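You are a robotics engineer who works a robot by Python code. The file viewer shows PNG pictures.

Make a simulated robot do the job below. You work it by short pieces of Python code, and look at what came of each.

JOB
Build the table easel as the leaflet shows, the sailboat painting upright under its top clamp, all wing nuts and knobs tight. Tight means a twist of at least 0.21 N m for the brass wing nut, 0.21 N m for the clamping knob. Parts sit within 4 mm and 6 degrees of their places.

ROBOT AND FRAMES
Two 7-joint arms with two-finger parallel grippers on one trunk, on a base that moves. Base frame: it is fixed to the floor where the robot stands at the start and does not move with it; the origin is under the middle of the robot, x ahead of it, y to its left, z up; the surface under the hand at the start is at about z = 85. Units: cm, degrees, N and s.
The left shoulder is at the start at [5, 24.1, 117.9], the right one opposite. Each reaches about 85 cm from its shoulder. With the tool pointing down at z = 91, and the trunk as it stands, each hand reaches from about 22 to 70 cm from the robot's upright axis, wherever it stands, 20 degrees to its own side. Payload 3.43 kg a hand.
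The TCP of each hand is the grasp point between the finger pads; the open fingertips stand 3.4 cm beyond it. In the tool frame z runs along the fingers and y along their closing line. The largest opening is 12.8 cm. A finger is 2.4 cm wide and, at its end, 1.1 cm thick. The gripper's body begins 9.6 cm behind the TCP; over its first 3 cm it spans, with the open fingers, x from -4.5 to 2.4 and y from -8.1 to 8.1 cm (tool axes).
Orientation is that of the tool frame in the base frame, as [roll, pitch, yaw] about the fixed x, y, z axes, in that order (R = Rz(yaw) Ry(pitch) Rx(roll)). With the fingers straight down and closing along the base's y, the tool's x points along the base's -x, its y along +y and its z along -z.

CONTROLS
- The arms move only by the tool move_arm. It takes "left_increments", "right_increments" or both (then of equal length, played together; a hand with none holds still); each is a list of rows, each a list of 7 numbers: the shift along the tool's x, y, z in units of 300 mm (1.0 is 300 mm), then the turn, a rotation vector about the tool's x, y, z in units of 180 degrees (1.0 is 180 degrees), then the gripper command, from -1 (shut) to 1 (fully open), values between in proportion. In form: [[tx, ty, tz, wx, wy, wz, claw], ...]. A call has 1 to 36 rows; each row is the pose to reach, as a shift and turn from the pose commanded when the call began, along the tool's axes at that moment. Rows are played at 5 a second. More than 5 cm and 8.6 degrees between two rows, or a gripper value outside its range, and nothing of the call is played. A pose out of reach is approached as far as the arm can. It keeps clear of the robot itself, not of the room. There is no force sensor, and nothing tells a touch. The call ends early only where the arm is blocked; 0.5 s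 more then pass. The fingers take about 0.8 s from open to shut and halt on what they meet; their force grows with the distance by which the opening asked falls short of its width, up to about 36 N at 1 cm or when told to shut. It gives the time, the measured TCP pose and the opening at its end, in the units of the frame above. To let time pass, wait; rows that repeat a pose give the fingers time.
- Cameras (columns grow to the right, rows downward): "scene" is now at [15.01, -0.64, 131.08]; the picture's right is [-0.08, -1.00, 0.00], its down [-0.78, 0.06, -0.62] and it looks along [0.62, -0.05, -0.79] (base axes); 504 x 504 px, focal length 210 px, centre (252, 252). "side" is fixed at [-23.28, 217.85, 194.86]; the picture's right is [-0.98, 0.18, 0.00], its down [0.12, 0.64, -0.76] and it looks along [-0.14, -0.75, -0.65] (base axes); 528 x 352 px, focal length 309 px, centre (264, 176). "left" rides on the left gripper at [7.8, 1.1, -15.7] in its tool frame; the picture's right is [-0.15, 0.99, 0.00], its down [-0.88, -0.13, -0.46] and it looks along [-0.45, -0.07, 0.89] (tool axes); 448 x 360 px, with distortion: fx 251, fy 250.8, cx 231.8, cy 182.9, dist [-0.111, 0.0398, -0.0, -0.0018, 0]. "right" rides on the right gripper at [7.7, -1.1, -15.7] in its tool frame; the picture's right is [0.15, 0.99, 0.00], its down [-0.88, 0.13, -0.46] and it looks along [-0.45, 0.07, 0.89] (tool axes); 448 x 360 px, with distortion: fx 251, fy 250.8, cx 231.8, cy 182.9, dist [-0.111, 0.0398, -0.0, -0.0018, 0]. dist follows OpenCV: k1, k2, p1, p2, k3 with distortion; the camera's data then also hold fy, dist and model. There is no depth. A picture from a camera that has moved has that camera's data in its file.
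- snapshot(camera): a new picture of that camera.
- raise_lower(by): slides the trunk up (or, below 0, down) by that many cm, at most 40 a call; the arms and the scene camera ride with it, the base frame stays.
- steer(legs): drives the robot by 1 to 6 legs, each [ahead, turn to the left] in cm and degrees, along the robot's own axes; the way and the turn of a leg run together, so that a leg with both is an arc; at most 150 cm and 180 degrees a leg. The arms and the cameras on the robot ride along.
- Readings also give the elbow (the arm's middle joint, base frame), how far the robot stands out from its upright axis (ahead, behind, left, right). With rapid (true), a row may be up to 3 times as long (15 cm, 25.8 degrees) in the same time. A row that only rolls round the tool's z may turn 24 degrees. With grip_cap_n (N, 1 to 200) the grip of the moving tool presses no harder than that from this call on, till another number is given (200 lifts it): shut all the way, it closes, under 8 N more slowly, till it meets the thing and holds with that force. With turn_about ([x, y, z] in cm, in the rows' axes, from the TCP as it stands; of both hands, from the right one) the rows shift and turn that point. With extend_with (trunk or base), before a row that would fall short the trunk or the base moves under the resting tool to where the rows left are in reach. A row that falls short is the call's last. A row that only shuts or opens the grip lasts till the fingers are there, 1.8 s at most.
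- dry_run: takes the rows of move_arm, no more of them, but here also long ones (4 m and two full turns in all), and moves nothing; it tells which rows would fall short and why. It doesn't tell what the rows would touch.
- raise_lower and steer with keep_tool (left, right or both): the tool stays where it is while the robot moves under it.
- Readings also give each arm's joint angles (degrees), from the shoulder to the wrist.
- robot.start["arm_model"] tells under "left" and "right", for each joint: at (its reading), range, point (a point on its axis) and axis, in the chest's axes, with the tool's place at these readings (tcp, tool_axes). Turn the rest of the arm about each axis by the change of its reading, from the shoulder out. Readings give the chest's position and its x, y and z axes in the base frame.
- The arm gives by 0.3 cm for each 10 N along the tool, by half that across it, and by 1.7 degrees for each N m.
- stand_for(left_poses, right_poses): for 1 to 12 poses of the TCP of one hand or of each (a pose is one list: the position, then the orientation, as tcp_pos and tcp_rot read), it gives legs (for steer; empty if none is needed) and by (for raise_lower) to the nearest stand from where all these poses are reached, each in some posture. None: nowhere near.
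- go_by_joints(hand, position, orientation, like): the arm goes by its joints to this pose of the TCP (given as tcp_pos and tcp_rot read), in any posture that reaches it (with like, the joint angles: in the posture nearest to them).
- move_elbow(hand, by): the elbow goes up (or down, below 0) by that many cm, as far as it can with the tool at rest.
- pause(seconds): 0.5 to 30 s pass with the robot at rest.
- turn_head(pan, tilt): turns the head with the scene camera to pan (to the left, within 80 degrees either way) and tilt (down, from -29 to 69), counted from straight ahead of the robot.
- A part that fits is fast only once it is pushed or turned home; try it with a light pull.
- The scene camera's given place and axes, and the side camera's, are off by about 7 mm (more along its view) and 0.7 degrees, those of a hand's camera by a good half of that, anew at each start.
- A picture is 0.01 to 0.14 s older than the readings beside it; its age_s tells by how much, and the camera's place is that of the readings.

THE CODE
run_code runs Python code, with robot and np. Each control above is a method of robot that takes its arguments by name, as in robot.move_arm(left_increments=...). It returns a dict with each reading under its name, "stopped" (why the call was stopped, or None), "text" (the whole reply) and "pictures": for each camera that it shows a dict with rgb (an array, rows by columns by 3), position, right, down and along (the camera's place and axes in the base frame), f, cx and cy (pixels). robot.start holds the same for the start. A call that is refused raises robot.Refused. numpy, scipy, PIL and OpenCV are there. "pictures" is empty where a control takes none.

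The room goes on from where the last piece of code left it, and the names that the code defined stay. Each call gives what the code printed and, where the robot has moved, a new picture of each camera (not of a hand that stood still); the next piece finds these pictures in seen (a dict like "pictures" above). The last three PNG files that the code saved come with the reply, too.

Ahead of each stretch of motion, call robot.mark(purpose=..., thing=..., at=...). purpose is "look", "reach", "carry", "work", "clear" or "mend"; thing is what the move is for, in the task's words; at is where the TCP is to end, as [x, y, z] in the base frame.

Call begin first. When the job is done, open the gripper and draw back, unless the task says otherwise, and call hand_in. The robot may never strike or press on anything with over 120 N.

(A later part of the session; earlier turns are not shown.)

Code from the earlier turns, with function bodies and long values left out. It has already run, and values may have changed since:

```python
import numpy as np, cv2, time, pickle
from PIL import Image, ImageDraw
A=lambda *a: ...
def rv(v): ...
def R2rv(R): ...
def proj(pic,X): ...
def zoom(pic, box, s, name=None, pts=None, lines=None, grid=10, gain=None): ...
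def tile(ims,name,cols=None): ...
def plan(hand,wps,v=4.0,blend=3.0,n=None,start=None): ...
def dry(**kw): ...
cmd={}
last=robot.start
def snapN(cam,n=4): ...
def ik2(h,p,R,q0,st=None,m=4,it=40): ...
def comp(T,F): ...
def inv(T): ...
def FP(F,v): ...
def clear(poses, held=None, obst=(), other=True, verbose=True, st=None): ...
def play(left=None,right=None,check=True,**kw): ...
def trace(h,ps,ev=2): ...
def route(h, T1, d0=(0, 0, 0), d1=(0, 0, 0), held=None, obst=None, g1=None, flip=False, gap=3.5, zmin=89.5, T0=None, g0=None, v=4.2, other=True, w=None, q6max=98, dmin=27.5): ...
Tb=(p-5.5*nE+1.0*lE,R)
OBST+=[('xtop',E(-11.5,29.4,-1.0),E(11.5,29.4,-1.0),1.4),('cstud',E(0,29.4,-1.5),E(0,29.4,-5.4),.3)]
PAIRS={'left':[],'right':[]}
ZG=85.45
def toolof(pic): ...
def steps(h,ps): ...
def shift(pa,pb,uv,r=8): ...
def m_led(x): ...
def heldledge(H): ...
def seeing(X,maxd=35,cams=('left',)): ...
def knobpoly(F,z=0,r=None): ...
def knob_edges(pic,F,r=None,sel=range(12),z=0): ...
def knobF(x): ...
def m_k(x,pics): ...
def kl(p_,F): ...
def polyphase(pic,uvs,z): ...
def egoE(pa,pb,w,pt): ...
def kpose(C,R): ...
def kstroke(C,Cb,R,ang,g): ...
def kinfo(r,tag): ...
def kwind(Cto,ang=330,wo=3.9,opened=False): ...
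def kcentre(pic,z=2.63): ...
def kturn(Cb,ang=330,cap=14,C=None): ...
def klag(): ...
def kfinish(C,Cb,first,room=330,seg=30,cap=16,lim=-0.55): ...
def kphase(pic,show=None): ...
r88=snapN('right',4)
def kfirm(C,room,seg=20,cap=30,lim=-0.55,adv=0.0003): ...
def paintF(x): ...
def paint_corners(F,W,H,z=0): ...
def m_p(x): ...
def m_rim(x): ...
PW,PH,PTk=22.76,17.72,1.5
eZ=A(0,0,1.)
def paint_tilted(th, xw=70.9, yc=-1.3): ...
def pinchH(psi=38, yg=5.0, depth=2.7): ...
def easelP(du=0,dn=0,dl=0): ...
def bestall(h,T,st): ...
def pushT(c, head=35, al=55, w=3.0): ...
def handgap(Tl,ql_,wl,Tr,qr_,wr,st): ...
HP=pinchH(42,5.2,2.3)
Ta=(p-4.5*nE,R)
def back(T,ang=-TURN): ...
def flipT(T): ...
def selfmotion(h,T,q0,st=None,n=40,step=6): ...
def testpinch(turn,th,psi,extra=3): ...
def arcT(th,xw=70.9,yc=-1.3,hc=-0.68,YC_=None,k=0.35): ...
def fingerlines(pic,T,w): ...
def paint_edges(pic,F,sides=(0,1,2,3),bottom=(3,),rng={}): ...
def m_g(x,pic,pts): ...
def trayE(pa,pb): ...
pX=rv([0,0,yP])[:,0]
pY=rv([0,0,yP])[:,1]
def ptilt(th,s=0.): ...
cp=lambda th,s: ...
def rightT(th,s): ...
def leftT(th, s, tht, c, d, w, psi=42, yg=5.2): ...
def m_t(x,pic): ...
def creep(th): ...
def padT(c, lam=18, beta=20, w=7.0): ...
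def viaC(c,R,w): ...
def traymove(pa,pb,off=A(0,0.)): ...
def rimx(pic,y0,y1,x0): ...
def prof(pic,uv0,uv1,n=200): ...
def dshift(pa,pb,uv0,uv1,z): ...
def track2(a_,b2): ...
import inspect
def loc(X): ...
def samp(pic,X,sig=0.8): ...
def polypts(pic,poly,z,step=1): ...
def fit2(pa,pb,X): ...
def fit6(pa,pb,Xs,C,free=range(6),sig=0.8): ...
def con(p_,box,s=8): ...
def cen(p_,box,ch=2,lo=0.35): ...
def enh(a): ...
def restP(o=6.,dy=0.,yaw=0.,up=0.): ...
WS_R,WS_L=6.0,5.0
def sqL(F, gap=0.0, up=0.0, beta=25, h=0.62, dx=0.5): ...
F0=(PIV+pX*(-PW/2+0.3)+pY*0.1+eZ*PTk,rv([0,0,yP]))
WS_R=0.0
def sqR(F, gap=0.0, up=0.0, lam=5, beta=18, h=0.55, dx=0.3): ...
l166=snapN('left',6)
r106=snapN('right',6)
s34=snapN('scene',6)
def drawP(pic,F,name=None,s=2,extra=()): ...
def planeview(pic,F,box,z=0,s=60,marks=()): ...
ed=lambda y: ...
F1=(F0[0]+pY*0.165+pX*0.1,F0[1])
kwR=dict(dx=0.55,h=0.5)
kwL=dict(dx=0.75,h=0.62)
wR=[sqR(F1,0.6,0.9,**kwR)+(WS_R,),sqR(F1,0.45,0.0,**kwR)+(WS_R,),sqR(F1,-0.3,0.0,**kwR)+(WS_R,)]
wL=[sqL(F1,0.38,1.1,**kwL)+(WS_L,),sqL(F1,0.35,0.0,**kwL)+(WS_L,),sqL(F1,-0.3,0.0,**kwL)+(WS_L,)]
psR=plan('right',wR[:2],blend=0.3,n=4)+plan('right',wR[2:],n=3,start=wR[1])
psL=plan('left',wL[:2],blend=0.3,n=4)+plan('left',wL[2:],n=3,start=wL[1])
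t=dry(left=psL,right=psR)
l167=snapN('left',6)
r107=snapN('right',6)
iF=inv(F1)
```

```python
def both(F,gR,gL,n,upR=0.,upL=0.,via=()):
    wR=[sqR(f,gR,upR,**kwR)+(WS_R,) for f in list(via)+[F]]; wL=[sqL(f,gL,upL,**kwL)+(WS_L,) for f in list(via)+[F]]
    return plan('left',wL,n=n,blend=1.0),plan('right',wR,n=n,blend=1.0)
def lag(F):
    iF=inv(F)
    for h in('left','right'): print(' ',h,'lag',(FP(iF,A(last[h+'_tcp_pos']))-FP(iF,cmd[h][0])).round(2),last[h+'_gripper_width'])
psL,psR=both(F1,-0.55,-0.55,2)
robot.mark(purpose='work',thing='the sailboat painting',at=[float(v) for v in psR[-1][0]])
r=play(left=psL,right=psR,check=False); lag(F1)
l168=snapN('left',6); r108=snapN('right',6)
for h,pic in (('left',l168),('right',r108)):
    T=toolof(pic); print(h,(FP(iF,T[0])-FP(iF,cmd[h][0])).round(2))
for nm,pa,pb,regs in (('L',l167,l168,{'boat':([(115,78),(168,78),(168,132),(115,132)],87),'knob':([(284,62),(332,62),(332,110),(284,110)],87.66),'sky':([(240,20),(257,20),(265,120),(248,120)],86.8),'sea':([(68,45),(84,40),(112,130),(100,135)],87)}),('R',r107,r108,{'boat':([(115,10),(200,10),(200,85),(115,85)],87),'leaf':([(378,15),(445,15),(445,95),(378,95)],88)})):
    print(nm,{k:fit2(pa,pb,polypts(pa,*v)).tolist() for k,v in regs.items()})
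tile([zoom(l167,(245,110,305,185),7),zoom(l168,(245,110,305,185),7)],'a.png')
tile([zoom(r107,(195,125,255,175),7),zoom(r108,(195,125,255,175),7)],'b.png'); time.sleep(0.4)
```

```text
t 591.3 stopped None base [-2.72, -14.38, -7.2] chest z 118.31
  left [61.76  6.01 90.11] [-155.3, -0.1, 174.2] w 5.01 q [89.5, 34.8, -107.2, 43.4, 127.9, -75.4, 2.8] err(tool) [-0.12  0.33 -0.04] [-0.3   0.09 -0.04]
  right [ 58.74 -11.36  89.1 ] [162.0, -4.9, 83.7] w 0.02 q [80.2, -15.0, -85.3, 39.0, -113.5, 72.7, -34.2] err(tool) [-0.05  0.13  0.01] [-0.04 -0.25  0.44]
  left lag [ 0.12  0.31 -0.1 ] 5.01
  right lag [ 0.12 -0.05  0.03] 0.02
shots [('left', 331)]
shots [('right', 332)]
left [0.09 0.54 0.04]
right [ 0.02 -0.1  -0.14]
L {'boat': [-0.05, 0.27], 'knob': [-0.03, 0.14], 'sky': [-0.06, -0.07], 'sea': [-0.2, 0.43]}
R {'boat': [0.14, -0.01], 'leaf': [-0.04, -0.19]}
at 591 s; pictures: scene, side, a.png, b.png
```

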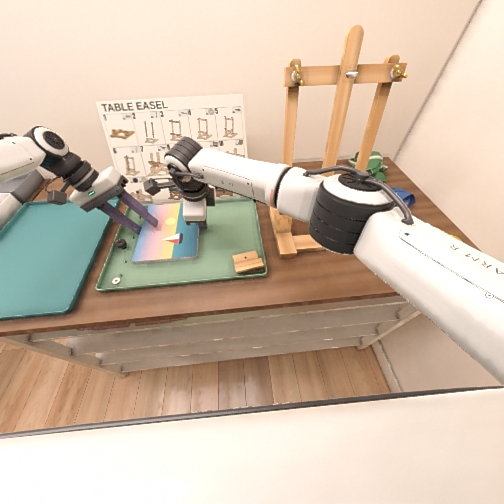

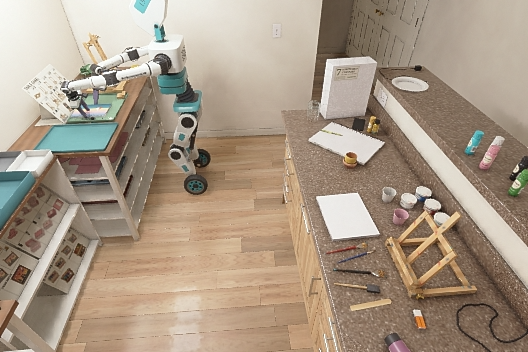

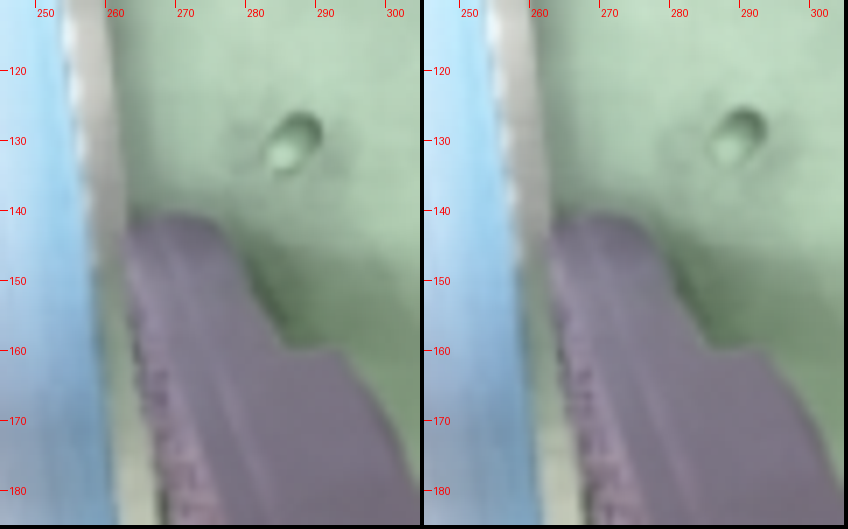

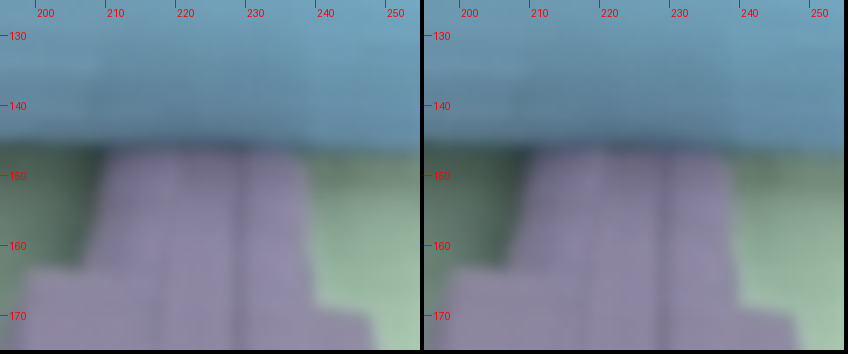

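```python
F2=(F1[0]+eZ*0.9-pX*0.25,F1[1])
psL,psR=both(F2,-0.58,-0.58,3)
t=dry(left=psL,right=psR); assert 'every row' in t,t
robot.mark(purpose='carry',thing='the sailboat painting',at=[float(v) for v in psR[-1][0]])
r=play(left=psL,right=psR,check=False); lag(F2)
l169=snapN('left',4); r109=snapN('right',4)
print('boat px',shift(l168,l169,(140,105),14),shift(r108,r109,(158,55),14),'knob',shift(l168,l169,(309,86),14))
tile([zoom(l168,(245,110,305,185),7),zoom(l169,(245,110,305,185),7)],'a.png')
tile([Image.fromarray(p_['rgb']) for p_ in (l168,l169,r108,r109)],'b.png',cols=2); time.sleep(0.4)
```

```text
t 592.3 stopped None base [-2.72, -14.38, -7.2] chest z 118.35
  left [61.36  5.89 90.93] [-155.1, 0.1, 174.3] w 5.01 q [91.5, 35.7, -109.5, 45.8, 129.6, -74.6, 3.6] err(tool) [0.01 0.24 0.08] [-0.1  -0.13 -0.05]
  right [ 58.53 -11.17  89.95] [162.1, -5.1, 83.9] w 0.02 q [80.8, -14.5, -84.8, 40.5, -113.4, 73.6, -33.6] err(tool) [0.08 0.13 0.07] [0.07 0.   0.32]
  left lag [-0.01  0.18 -0.18] 5.01
  right lag [ 0.15  0.08 -0.02] 0.02
shots [('left', 333)]
shots [('right', 334)]
boat px [ 6.62 -1.04] [-1.68  2.38] knob [4.97 1.48]
at 592 s; pictures: scene, right, left, side, a.png, b.png
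```

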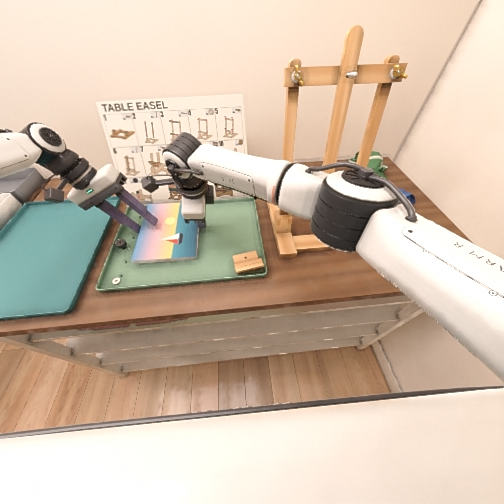

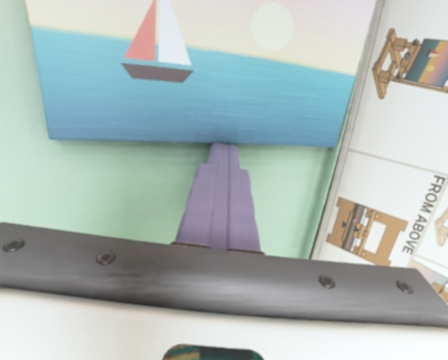

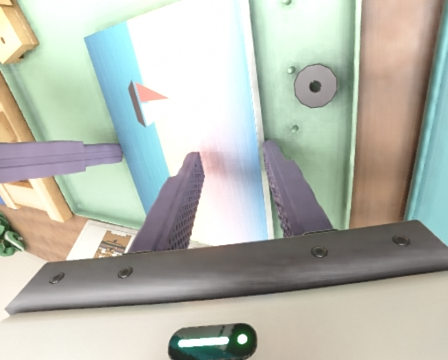

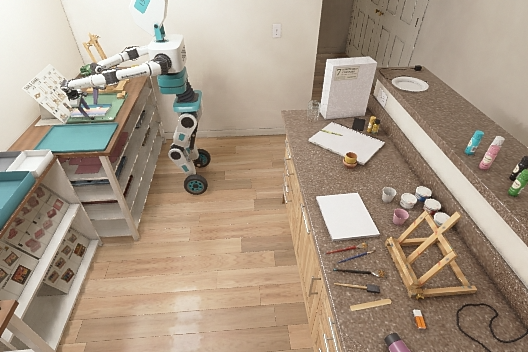

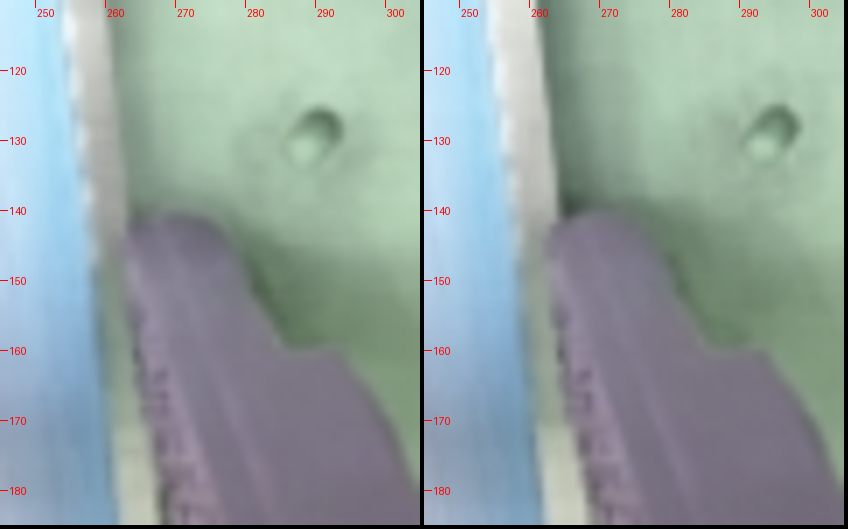

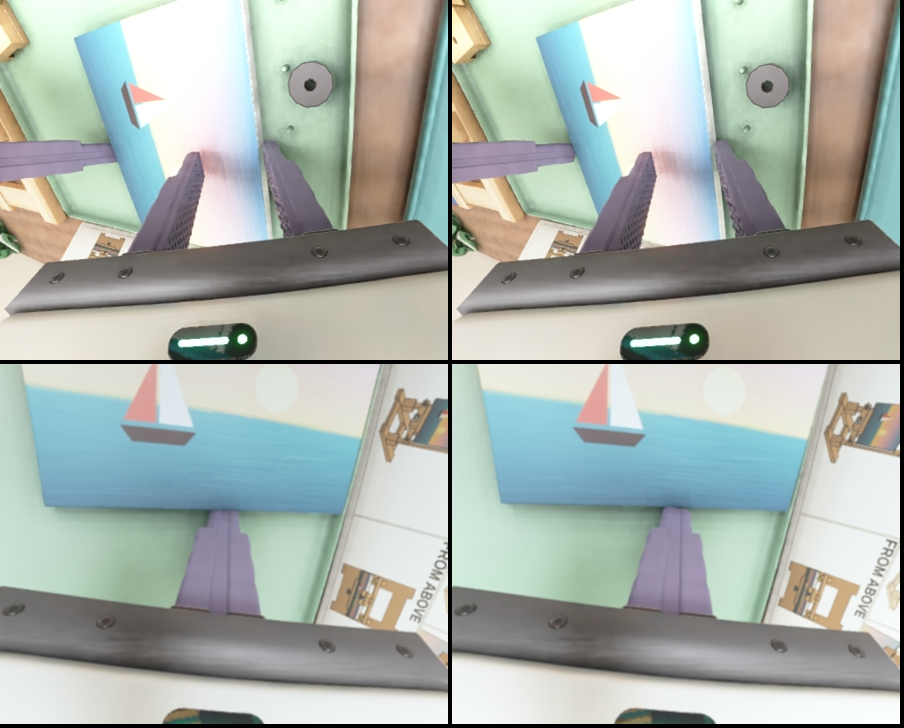

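```python
l170=snapN('left',6); r110=snapN('right',6); s35=snapN('scene',6)
print('boat px',shift(l169,l170,(147,104),14),shift(r109,r110,(158,55),14), shift(l169,l170,(256,110),8))
tile([zoom(p_,(235,60,305,185),4) for p_ in (l168,l169,l170)],'a.png',cols=3)
tile([zoom(p_,(85,125,145,185),6) for p_ in (l168,l170)]+[zoom(p_,(195,120,255,180),6) for p_ in (r108,r110)],'b.png',cols=2)
tile([zoom(p_,(120,195,220,275),5) for p_ in (s34,s35)],'c.png',cols=2)
for h,pic in (('left',l170),('right',r110)):
    T=toolof(pic); print(h,(FP(iF,T[0])-FP(iF,cmd[h][0])).round(2))
time.sleep(0.4)
```

```text
shots [('left', 335)]
shots [('right', 336)]
shots [('scene', 337)]
boat px [-0.09 -0.08] [ 0.13 -0.07] [0.12 0.36]
left [ 0.12  0.3  -0.05]
right [-0.03  0.07 -0.04]
at 592 s; pictures: a.png, b.png, c.png
```

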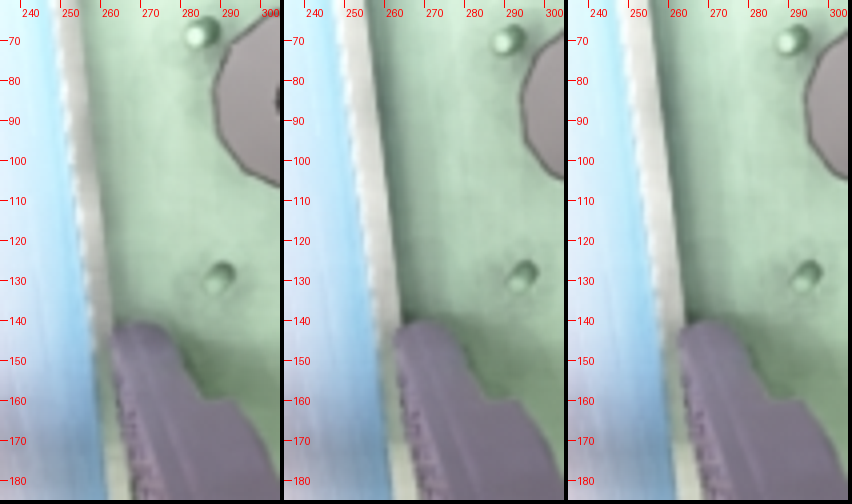

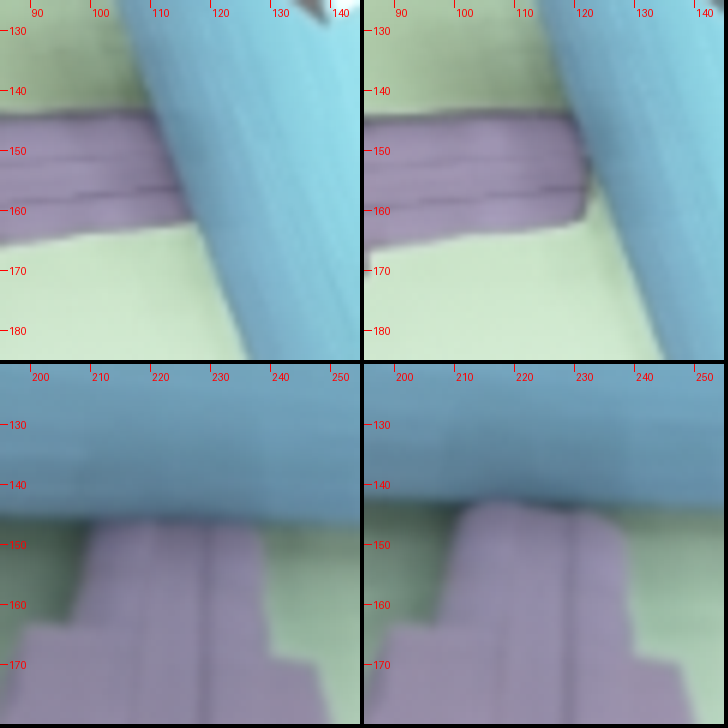

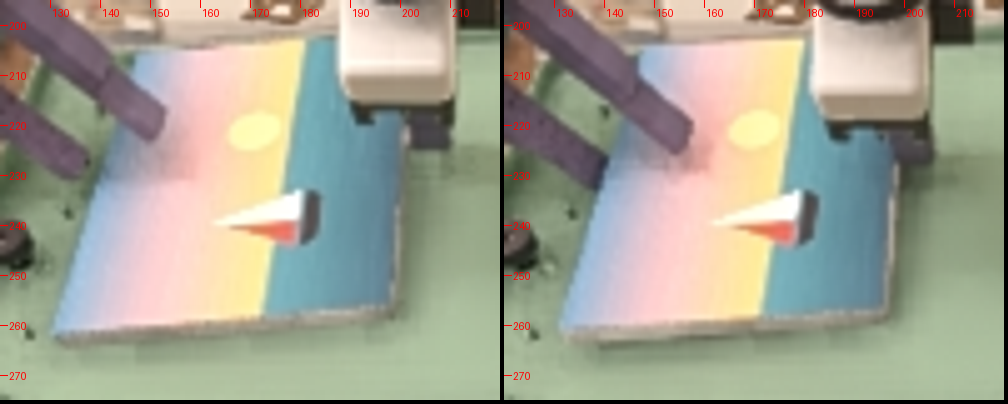

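```python
WS_R=5.5
def sqR(F,gap=0.,up=0.,beta=23,gam=8,h=0.6,dx=0.5):
    # right outer pad's tip edge on the sea edge
    b=np.radians(beta); z=A(0,np.sin(b),-np.cos(b)); x=A(-1,0,0); R=rv([0,-gam,0])@np.column_stack([x,np.cross(z,x),z]); p=A(dx,-PH/2-gap,-PTk+h+up)-R@A(0,-WS_R/2,3.4); return comp(F,(p,R))
for beta,gam in ((23,0),(23,5),(23,8),(23,12),(28,5),(28,8),(18,12)):
    out=[]
    for F_ in (F1,(F1[0]+eZ*3,F1[1]),restP(6)):
        q=A(last['right_joint angles']); T=sqR(F_,beta=beta,gam=gam); R0=cmd['right'][1]; d=R2rv(T[1]@R0.T)
        for s in np.linspace(0.1,1,10): q,e,el=ik2('right',cmd['right'][0]*(1-s)+T[0]*s,rv(d*s)@R0,q,m=2)
        out.append((q.round(0).tolist(),e))
    print(beta,gam,out, round(min(FP(sqR(F1,beta=beta,gam=gam),(sx*1.15,-WS_R/2-1.1,3.4))[2] for sx in(-1,1))-ZG,2))
```

```text
23 0 [([80.0, -21.0, -64.0, 12.0, -101.0, 73.0, -153.0], 1.53), ([84.0, -21.0, -66.0, 12.0, -98.0, 75.0, -152.0], 1.37), ([77.0, 1.0, -79.0, 65.0, -91.0, 76.0, -119.0], 0.01)] 0.17
23 5 [([83.0, -21.0, -89.0, 12.0, -77.0, 68.0, -154.0], 0.22), ([84.0, -21.0, -74.0, 13.0, -91.0, 73.0, -152.0], 0.05), ([78.0, 3.0, -82.0, 72.0, -94.0, 72.0, -115.0], 0.01)] 0.07
23 8 [([80.0, -14.0, -78.0, 28.0, -94.0, 67.0, -145.0], 0.01), ([82.0, -13.0, -77.0, 31.0, -94.0, 70.0, -142.0], 0.02), ([78.0, 4.0, -84.0, 76.0, -97.0, 70.0, -112.0], 0.01)] 0.01
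23 12 [([79.0, -9.0, -81.0, 40.0, -97.0, 64.0, -137.0], 0.0), ([82.0, -8.0, -80.0, 42.0, -96.0, 66.0, -136.0], 0.0), ([80.0, 6.0, -86.0, 81.0, -100.0, 67.0, -108.0], 0.0)] -0.06
28 5 [([79.0, -14.0, -74.0, 23.0, -90.0, 68.0, -151.0], 0.01), ([81.0, -13.0, -73.0, 27.0, -90.0, 71.0, -148.0], 0.01), ([76.0, 7.0, -81.0, 76.0, -93.0, 68.0, -116.0], 0.01)] -0.01
28 8 [([78.0, -9.0, -77.0, 35.0, -92.0, 65.0, -145.0], 0.01), ([80.0, -8.0, -76.0, 37.0, -92.0, 67.0, -143.0], 0.01), ([77.0, 8.0, -83.0, 79.0, -95.0, 65.0, -113.0], 0.01)] -0.07
18 12 [([80.0, -14.0, -82.0, 34.0, -99.0, 67.0, -137.0], 0.01), ([83.0, -13.0, -81.0, 36.0, -98.0, 69.0, -136.0], 0.01), ([81.0, 2.0, -87.0, 77.0, -101.0, 72.0, -107.0], 0.0)] 0.03
at 592 s; pictures: none, as the robot has not moved
```

```python
kwR=dict(beta=24,gam=9,h=0.62,dx=0.4); kwL=dict(dx=0.7,h=0.6)
p,R=cmd['right']; T2=sqR(F1,0.7,2.0,**kwR); Rm=rv(R2rv(T2[1]@R.T)*0.08)@R
wR=[(p-pY*1.0+eZ*0.3,R,0.0),(p-pY*1.2+eZ*1.8,Rm,0.5),T2+(WS_R,)]
psR=plan('right',wR,blend=0.5,n=16); e1=sqR(F1,0.55,0.0,**kwR)+(WS_R,); psR+=plan('right',[e1],n=3,start=psR[-1])
psR+=plan('right',[sqR(F1,-0.55,0.0,**kwR)+(WS_R,)],n=3,start=e1)
e0=sqL(F1,0.0,0.0,**kwL)+(WS_L,); psL=plan('left',[e0],n=2); psL+=[e0]*17; psL+=plan('left',[sqL(F1,-0.65,0.0,**kwL)+(WS_L,)],n=3,start=e0)
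for p1,R1,g1 in psR:
    cs=np.array([FP(iF,p1+R1@A(sx*1.15,s*(g1/2+o),3.4)) for sx in(-1,1) for s in(-1,1) for o in(0,1.1)]); over=cs[cs[:,1]>-PH/2-0.2]
    print(cs[:,2].min().round(2), over[:,2].min().round(2) if len(over) else None, round(g1,1),end=' | ')
print(); clear({'left':psL,'right':psR},None,OBST); print(steps('right',psR))
t=dry(left=psL,right=psR); print(t)
```

```text
-0.2 None 0.0 | 0.81 None 0.4 | 1.07 2.25 0.8 | 1.05 1.99 1.2 | 1.02 1.52 1.6 | 0.99 1.47 2.0 | 0.96 1.42 2.3 | 0.91 1.36 2.7 | 0.84 1.3 3.1 | 0.78 1.23 3.5 | 0.71 2.79 3.9 | 0.65 2.89 4.3 | 0.59 2.98 4.7 | 0.54 3.06 5.0 | 0.51 3.12 5.3 | 0.5 3.15 5.5 | -0.0 2.65 5.5 | -1.0 1.65 5.5 | -1.5 1.15 5.5 | -1.5 1.15 5.5 | -1.5 -1.06 5.5 | -1.5 -1.06 5.5 | 
rows 22 ik {'left': 0.01, 'right': 0.02} closest [((0.2, 18), ('right', 'finger', 'table')), ((0.2, 21), ('left', 'finger', 'table')), ((4.2, 21), ('Lfinger', 'Rfinger')), ((9.0, 17), ('right', 'fore', 'uprL')), ((9.6, 9), ('right', 'body', 'xlow')), ((9.7, 15), ('right', 'wrist', 'uprL'))]
   left q end [  90.   35. -109.   44.  130.  -74.    3.] min [  90.   35. -109.   43.  130.  -75.    2.] max [  91.   35. -109.   45.  130.  -74.    3.]
   right q end [  79.  -13.  -78.   32.  -94.   66. -143.] min [  79.  -13.  -85.   32. -113.   66. -143.] max [ 82.  -4. -78.  53. -94.  74. -33.]
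(np.float64(1.104501243888318), np.float64(6.4660530255382165))
every row is in reach
at 592 s; pictures: scene, side
```

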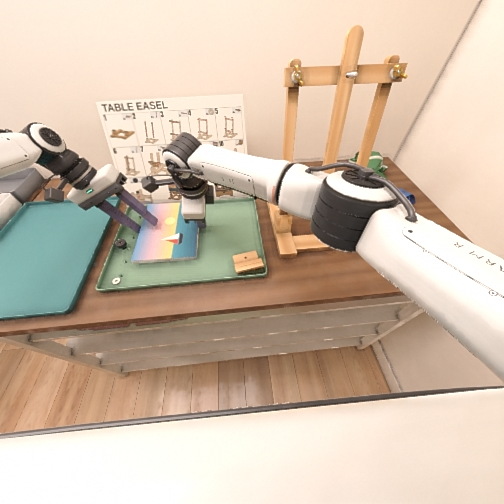

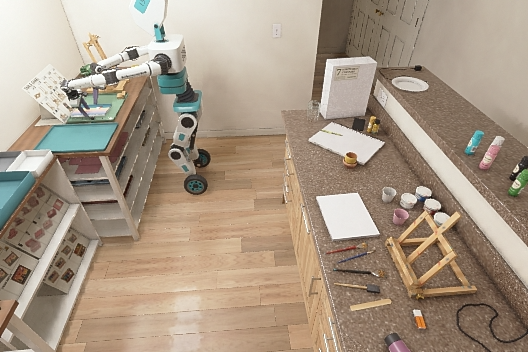

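```python
robot.mark(purpose='mend',thing='the sailboat painting',at=[float(v) for v in psR[-1][0]])
r=play(left=psL,right=psR,check=False); lag(F1)
l171=snapN('left',6); r111=snapN('right',6); s36=snapN('scene',6)
for h,pic in (('left',l171),('right',r111)):
    T=toolof(pic); print(h,(FP(iF,T[0])-FP(iF,cmd[h][0])).round(2))
tile([drawP(l171,F1,s=1),drawP(r111,F1,s=1)],'a.png')
tile([zoom(l171,(240,110,305,185),6),zoom(r111,(150,110,215,185),6)],'b.png')
tile([zoom(p_,(120,195,220,275),5) for p_ in (s34,s36)],'c.png',cols=2); time.sleep(0.4)
```

```text
t 597.6 stopped None base [-2.72, -14.38, -7.2] chest z 117.87
  left [61.51  5.98 90.17] [-155.2, 0.1, 174.3] w 5.03 q [90.7, 35.1, -109.0, 44.6, 129.2, -74.7, 3.2] err(tool) [ 0.07  0.33 -0.14] [-0.2  -0.13 -0.05]
  right [59.35 -8.9  90.26] [156.2, 9.0, 174.1] w 5.59 q [79.7, -13.0, -78.0, 30.8, -94.5, 66.6, -142.9] err(tool) [-0.24 -0.1  -0.02] [ 0.22 -0.04  0.09]
  left lag [-0.07  0.36 -0.02] 5.03
  right lag [ 0.24 -0.1   0.02] 5.59
shots [('left', 338)]
shots [('right', 339)]
shots [('scene', 340)]
left [0.12 0.33 0.04]
right [ 0.26 -0.21  0.06]
at 598 s; pictures: scene, right, left, side, a.png, b.png, c.png
```

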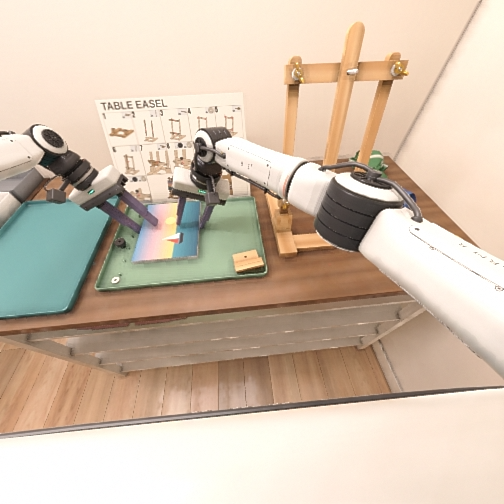

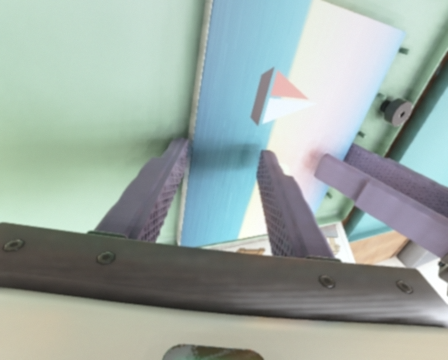

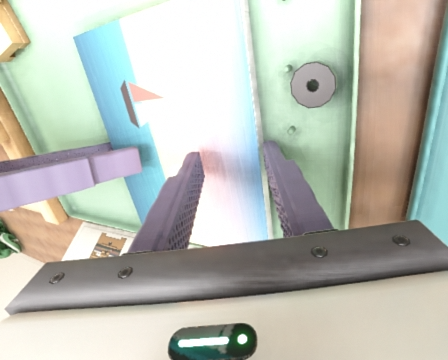

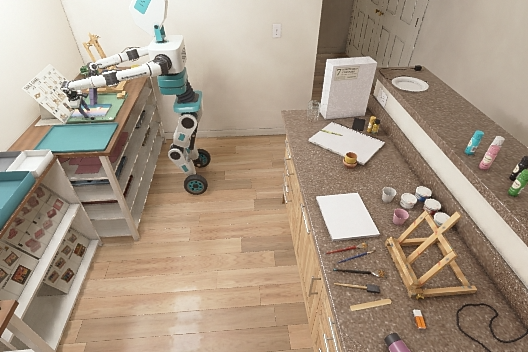

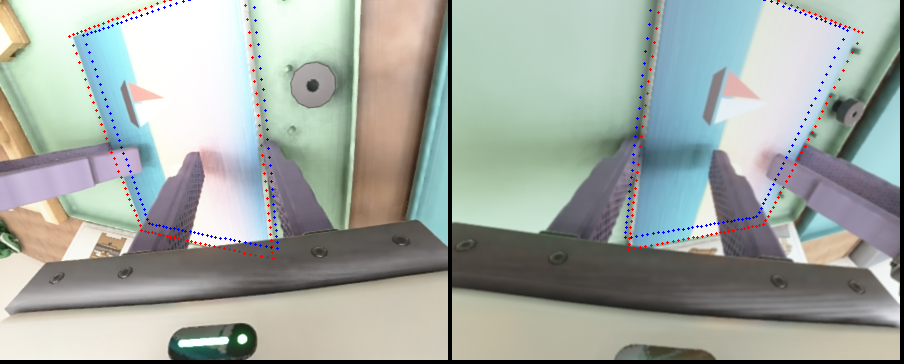

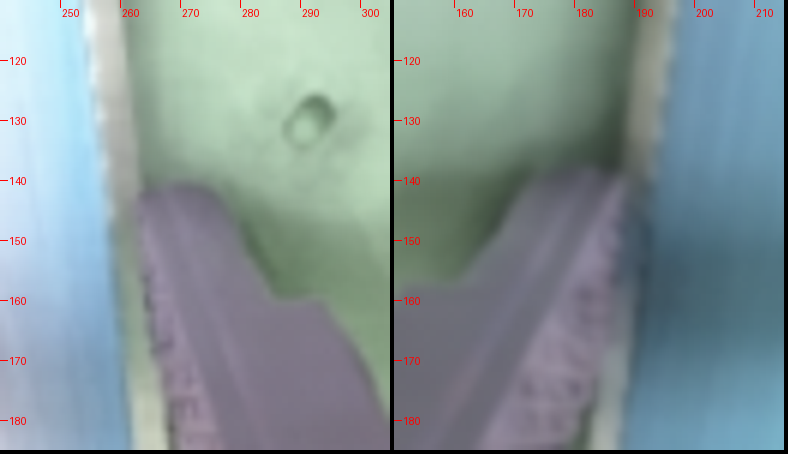

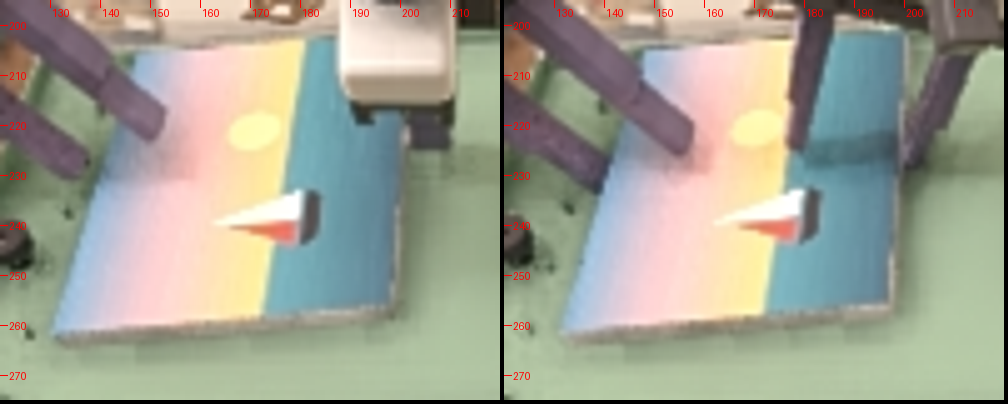

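```python
gR,gL=-0.78,-0.85
a1,b1=both(F1,gR,gL,1)
F2=(F1[0]+eZ*1.2-pX*0.3,F1[1])
psL=a1+plan('left',[sqL(F2,gL,0,**kwL)+(WS_L,)],n=3,start=a1[-1]); psR=b1+plan('right',[sqR(F2,gR,0,**kwR)+(WS_R,)],n=3,start=b1[-1])
t=dry(left=psL,right=psR); assert 'every row' in t,t
robot.mark(purpose='carry',thing='the sailboat painting',at=[float(v) for v in psR[-1][0]])
r=play(left=psL,right=psR,check=False); lag(F2)
l172=snapN('left',3); r112=snapN('right',3); s37=snapN('scene',3)
print('boat px',shift(l171,l172,(142,103),14),shift(r111,r112,(278,97),14),'knob',shift(l171,l172,(313,86),14))
tile([zoom(p_,(240,110,305,185),5) for p_ in (l171,l172)]+[zoom(p_,(150,110,215,185),5) for p_ in (r111,r112)],'b.png',cols=2)
tile([zoom(p_,(120,195,220,275),5) for p_ in (s36,s37)],'c.png',cols=2); time.sleep(0.4)
```

```text
t 598.8 stopped None base [-2.72, -14.38, -7.2] chest z 117.88
  left [61.14  5.71 91.29] [-155.1, 0.0, 174.3] w 5.04 q [92.0, 36.2, -108.6, 46.9, 128.7, -75.2, 4.7] err(tool) [ 0.11  0.27 -0.02] [-0.1  -0.04 -0.09]
  right [59.06 -8.47 91.44] [156.1, 8.9, 174.1] w 5.58 q [80.6, -12.5, -77.9, 32.8, -94.4, 67.4, -141.3] err(tool) [-0.21  0.05  0.06] [0.12 0.05 0.13]
  left lag [-0.11  0.25 -0.1 ] 5.04
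  right lag [ 0.21  0.07 -0.  ] 5.58
shots [('left', 341)]
shots [('right', 342)]
shots [('scene', 343)]
boat px [ 4.28 -0.52] [-2.97 -1.06] knob [6.22 1.32]
at 599 s; pictures: scene, right, left, side, b.png, c.png
```

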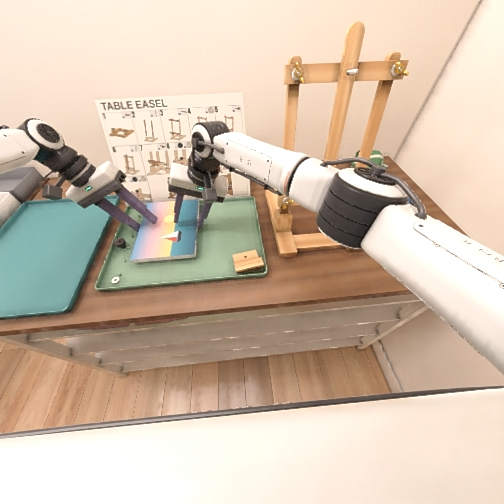

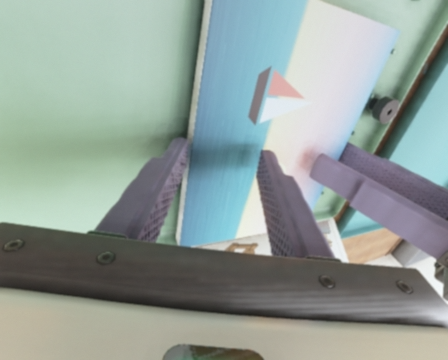

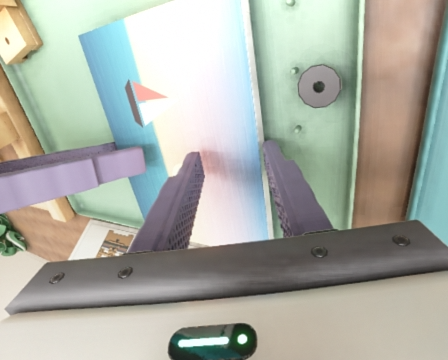

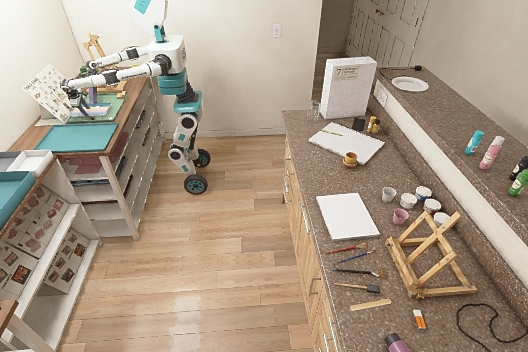

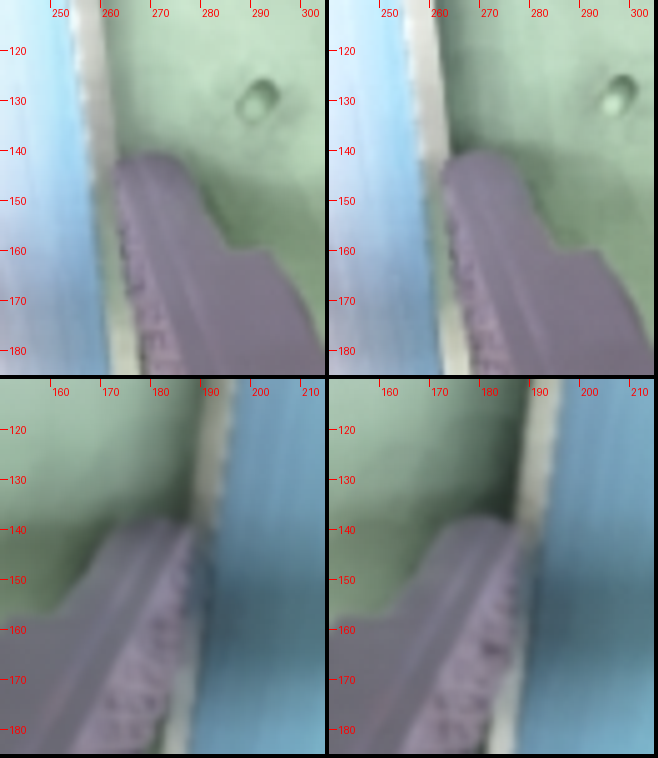

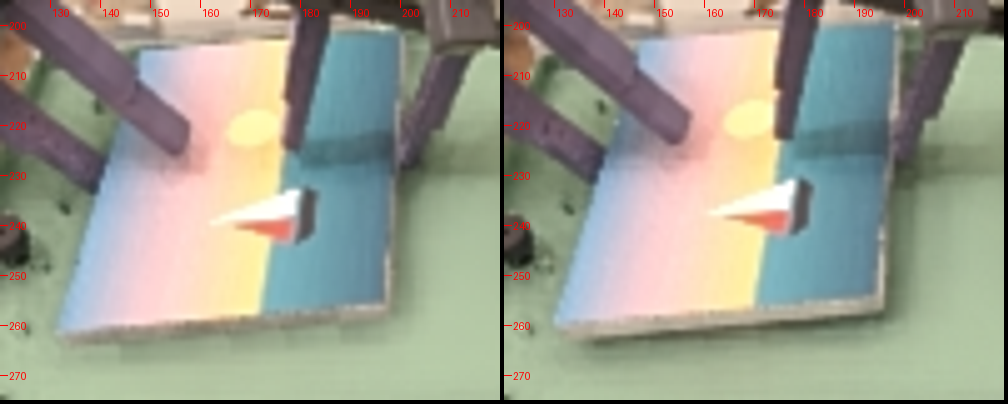

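```python
gR,gL=-0.85,-0.92
FR=restP(7,0.26,up=0.05); Rt=FR[1]
Fa=(F1[0]+eZ*2.7-pX*2.5,Rt); Fb=(FR[0]+eZ*1.5+pX*1.0,Rt)
def Fpath(Fs,ns):
    out=[]
    for (a,b),n in zip(zip(Fs[:-1],Fs[1:]),ns):
        d=R2rv(b[1]@a[1].T)
        for s in np.arange(1,n+1)/n: out.append((a[0]*(1-s)+b[0]*s,rv(d*s)@a[1]))
    return out
Fs=Fpath([F2,(F1[0]+eZ*1.7-pX*0.7,rv(R2rv(Rt@F1[1].T)*0.25)@F1[1]),Fa,Fb,(FR[0]+eZ*0.6,Rt),FR],[1,2,6,1,2])
for f in Fs: c=paint_corners(f,PW,PH,-PTk); print(loc(c[0])[0],c[0][2].round(2),c[1][2].round(2),end=' | ')
psL=[sqL(f,gL,0,**kwL)+(WS_L,) for f in Fs]; psR=[sqR(f,gR,0,**kwR)+(WS_R,) for f in Fs]
print(); clear({'left':psL,'right':psR},None,OBST)
t=dry(left=psL,right=psR); assert 'every row' in t,t
robot.mark(purpose='carry',thing='the sailboat painting',at=[float(v) for v in psR[-1][0]])
r=play(left=psL,right=psR,check=False); lag(FR)
l173=snapN('left',4); r113=snapN('right',4); s38=snapN('scene',4)
print('boat px',shift(l172,l173,(146,103),14),shift(r112,r113,(275,96),14))
tile([drawP(l173,FR,s=1),drawP(r113,FR,s=1)],'a.png')
zoom(s38,(90,200,270,330),5,'c.png'); time.sleep(0.4)
```

```text
-23.09 87.44 86.86 | -24.03 88.39 86.92 | -24.95 89.33 86.99 | -26.74 89.33 86.99 | -28.52 89.33 86.99 | -30.31 89.33 86.99 | -32.09 89.34 87.0 | -33.88 89.34 87.0 | -35.66 89.34 87.0 | -36.66 88.44 86.1 | -36.66 88.14 85.8 | -36.66 87.84 85.5 | 
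rows 12 ik {'left': 0.02, 'right': 0.02} closest [((1.3, 11), ('left', 'finger', 'table')), ((1.4, 11), ('right', 'finger', 'table')), ((3.7, 11), ('Lfinger', 'Rfinger')), ((10.2, 0), ('Lbody', 'Rbody')), ((10.4, 0), ('right', 'fore', 'uprL')), ((10.8, 2), ('right', 'fore', 'xtop'))]
   left q end [ 100.   58. -114.   89.  122.  -69.   23.] min [  93.   36. -114.   47.  122.  -82.    6.] max [ 101.   59. -109.   89.  130.  -69.   23.]
   right q end [  77.    4.  -82.   79.  -99.   71. -109.] min [  77.  -12.  -82.   34.  -99.   69. -141.] max [  82.    4.  -76.   79.  -91.   73. -109.]
t 601.7 stopped None base [-2.72, -14.37, -7.2] chest z 118.33
  left [47.59  6.99 91.39] [-155.3, -5.9, 174.5] w 5.05 q [99.8, 58.2, -114.0, 88.2, 121.8, -68.8, 22.6] err(tool) [ 0.15  0.18 -0.16] [-0.27 -0.13 -0.27]
  right [45.42 -7.15 91.92] [156.1, 3.1, 173.9] w 5.58 q [76.4, 3.7, -81.0, 78.5, -100.2, 71.4, -109.2] err(tool) [-0.1   0.13 -0.44] [ 0.12 -0.12  0.27]
  left lag [-0.15  0.23  0.06] 5.05
  right lag [ 0.03 -0.06  0.46] 5.58
shots [('left', 344)]
shots [('right', 345)]
shots [('scene', 346)]
boat px [ 1.51 -1.09] [-2.82  0.62]
at 602 s; pictures: scene, right, left, side, a.png, c.png
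```

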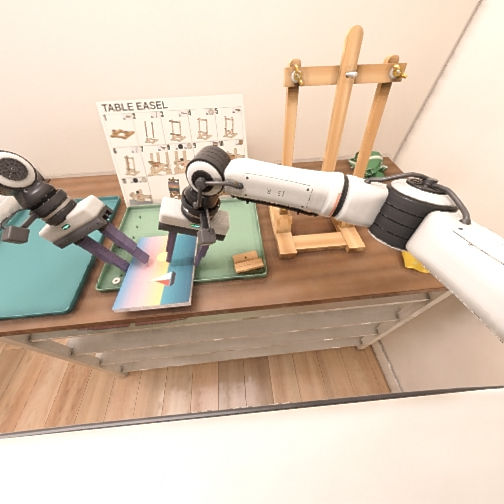

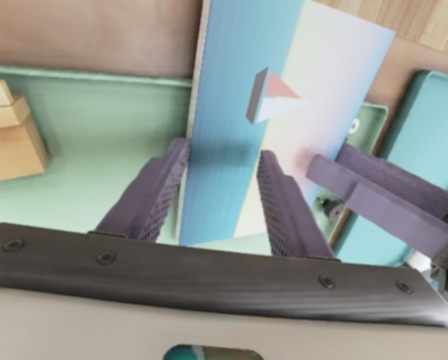

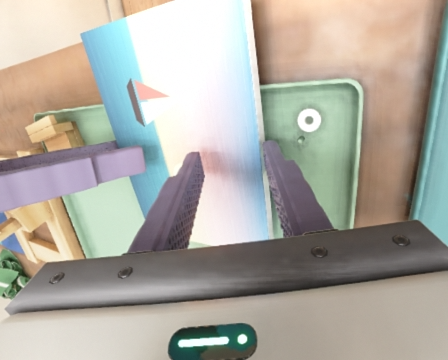

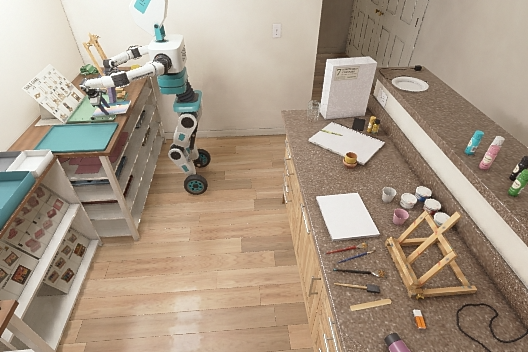

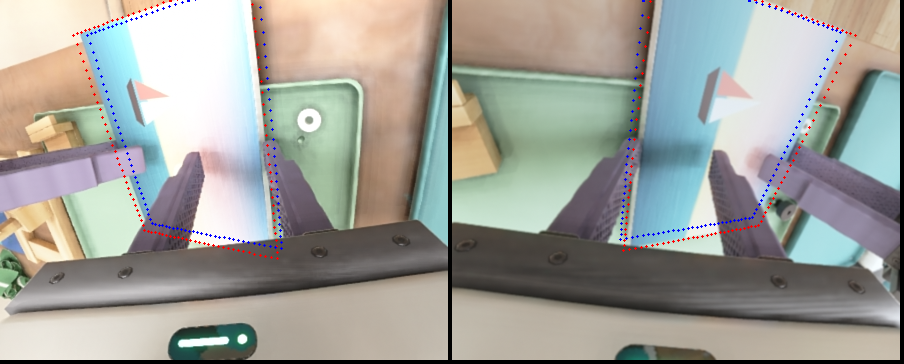

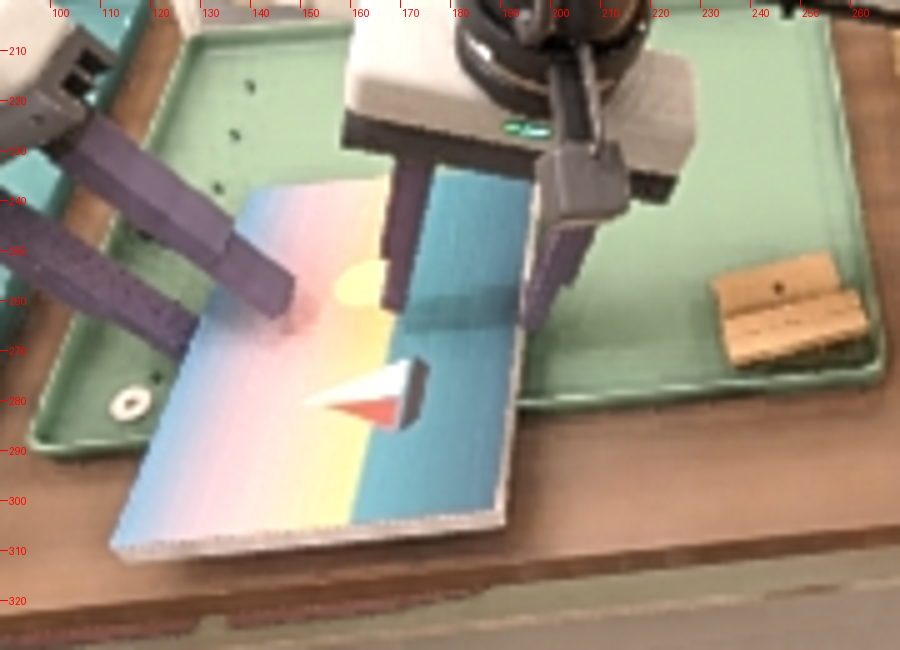

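```python
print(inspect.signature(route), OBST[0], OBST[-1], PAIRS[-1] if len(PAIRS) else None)
TOBS=toolof(r88); print(TOBS[0].round(1),TOBS[1].round(2))
HP=pinchH(42,5.2,2.4)
def pinchT(F,back=0.,up=0.):
    p,R=comp(F,inv(HP)); return p-R[:,2]*back+F[1][:,2]*up,R
WP=3.4
FR0=restP(7,0.26)
def pobst(F):
    C=paint_corners(F,PW-1.5,PH-1.5,-PTk/2); o=[('paint',C[i],C[(i+1)%4],0.85) for i in range(4)]
    for s in np.linspace(0.1,0.9,9): o.append(('paint',C[0]+(C[3]-C[0])*s,C[1]+(C[2]-C[1])*s,0.75))
    return o
Ta=sqL(FR0,0.7,-0.1,**kwL); Tb=pinchT(FR0,6.0); d=R2rv(Tb[1]@Ta[1].T); print(np.linalg.norm(d),Ta[0],Tb[0])
wL=[Ta+(WS_L,),(Ta[0]+eZ*2.6+pY*0.8-pX*1.2,rv(d*0.08)@Ta[1],WS_L),(A(35.5,11.8,92.8),rv(d*0.62)@Ta[1],4.0),(Tb[0]+A(-0.8,1.0,0.8),rv(d*0.97)@Ta[1],WP),Tb+(WP,)]
psL=plan('left',wL[:1],n=2); psL+=plan('left',wL[1:],v=2.6,blend=2.0,start=wL[0]); print(len(psL))
clear({'left':psL[3:]},None,OBST+pobst(FR0)); trace('left',psL,3)
print(dry(left=psL))
```

```text
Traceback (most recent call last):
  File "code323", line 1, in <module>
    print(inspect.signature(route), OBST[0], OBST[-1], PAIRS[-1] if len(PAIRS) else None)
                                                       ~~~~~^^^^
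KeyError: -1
at 602 s; pictures: none, as the robot has not moved
```

```python
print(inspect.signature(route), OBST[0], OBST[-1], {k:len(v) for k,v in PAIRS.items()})
TOBS=toolof(r88); print(TOBS[0].round(1),TOBS[1].round(2))
HP=pinchH(42,5.2,2.4)
def pinchT(F,back=0.,up=0.):
    p,R=comp(F,inv(HP)); return p-R[:,2]*back+F[1][:,2]*up,R
WP=3.4
FR0=restP(7,0.26)
def pobst(F):
    C=paint_corners(F,PW-1.5,PH-1.5,-PTk/2); o=[('paint',C[i],C[(i+1)%4],0.85) for i in range(4)]
    for s in np.linspace(0.1,0.9,9): o.append(('paint',C[0]+(C[3]-C[0])*s,C[1]+(C[2]-C[1])*s,0.75))
    return o
Ta=sqL(FR0,0.7,-0.1,**kwL); Tb=pinchT(FR0,6.0); d=R2rv(Tb[1]@Ta[1].T); print(np.linalg.norm(d),Ta[0],Tb[0])
wL=[Ta+(WS_L,),(Ta[0]+eZ*2.6+pY*0.8-pX*1.2,rv(d*0.08)@Ta[1],WS_L),(A(35.5,11.8,92.8),rv(d*0.62)@Ta[1],4.0),(Tb[0]+A(-0.8,1.0,0.8),rv(d*0.97)@Ta[1],WP),Tb+(WP,)]
psL=plan('left',wL[:1],n=2); psL+=plan('left',wL[1:],v=2.6,blend=2.0,start=wL[0]); print(len(psL))
clear({'left':psL[3:]},None,OBST+pobst(FR0)); trace('left',psL,3)
print(dry(left=psL))
```

```text
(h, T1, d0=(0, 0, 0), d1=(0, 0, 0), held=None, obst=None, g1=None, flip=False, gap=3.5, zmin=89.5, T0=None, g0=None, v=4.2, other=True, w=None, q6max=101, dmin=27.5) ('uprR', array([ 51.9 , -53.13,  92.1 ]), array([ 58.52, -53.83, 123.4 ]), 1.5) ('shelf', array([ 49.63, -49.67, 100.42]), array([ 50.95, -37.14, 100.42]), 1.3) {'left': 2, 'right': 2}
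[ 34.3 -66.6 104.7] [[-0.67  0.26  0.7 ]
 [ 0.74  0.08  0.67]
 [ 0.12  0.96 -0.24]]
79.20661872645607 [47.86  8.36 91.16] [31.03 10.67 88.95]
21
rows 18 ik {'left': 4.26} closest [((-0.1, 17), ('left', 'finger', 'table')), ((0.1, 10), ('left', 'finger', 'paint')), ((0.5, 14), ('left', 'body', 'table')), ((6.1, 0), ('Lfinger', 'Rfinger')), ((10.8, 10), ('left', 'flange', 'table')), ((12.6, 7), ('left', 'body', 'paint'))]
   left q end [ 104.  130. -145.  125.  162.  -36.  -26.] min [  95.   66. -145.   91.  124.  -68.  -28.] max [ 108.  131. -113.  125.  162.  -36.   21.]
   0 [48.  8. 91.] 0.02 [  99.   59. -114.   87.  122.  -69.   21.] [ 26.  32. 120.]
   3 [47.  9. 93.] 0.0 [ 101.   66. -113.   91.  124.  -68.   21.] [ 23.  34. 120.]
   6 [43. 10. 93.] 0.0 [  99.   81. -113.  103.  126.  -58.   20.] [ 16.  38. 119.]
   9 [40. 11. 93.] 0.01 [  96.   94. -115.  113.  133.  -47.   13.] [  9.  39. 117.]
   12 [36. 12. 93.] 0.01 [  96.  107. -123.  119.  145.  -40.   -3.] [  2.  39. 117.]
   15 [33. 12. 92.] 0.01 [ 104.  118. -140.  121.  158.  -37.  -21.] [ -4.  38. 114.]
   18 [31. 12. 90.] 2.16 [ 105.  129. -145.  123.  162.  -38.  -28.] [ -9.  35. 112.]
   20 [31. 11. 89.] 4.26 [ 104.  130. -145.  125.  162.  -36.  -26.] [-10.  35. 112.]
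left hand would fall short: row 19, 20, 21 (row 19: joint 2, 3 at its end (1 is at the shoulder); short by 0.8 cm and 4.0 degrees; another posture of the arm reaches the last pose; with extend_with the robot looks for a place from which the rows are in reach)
at 602 s; pictures: scene, side
```

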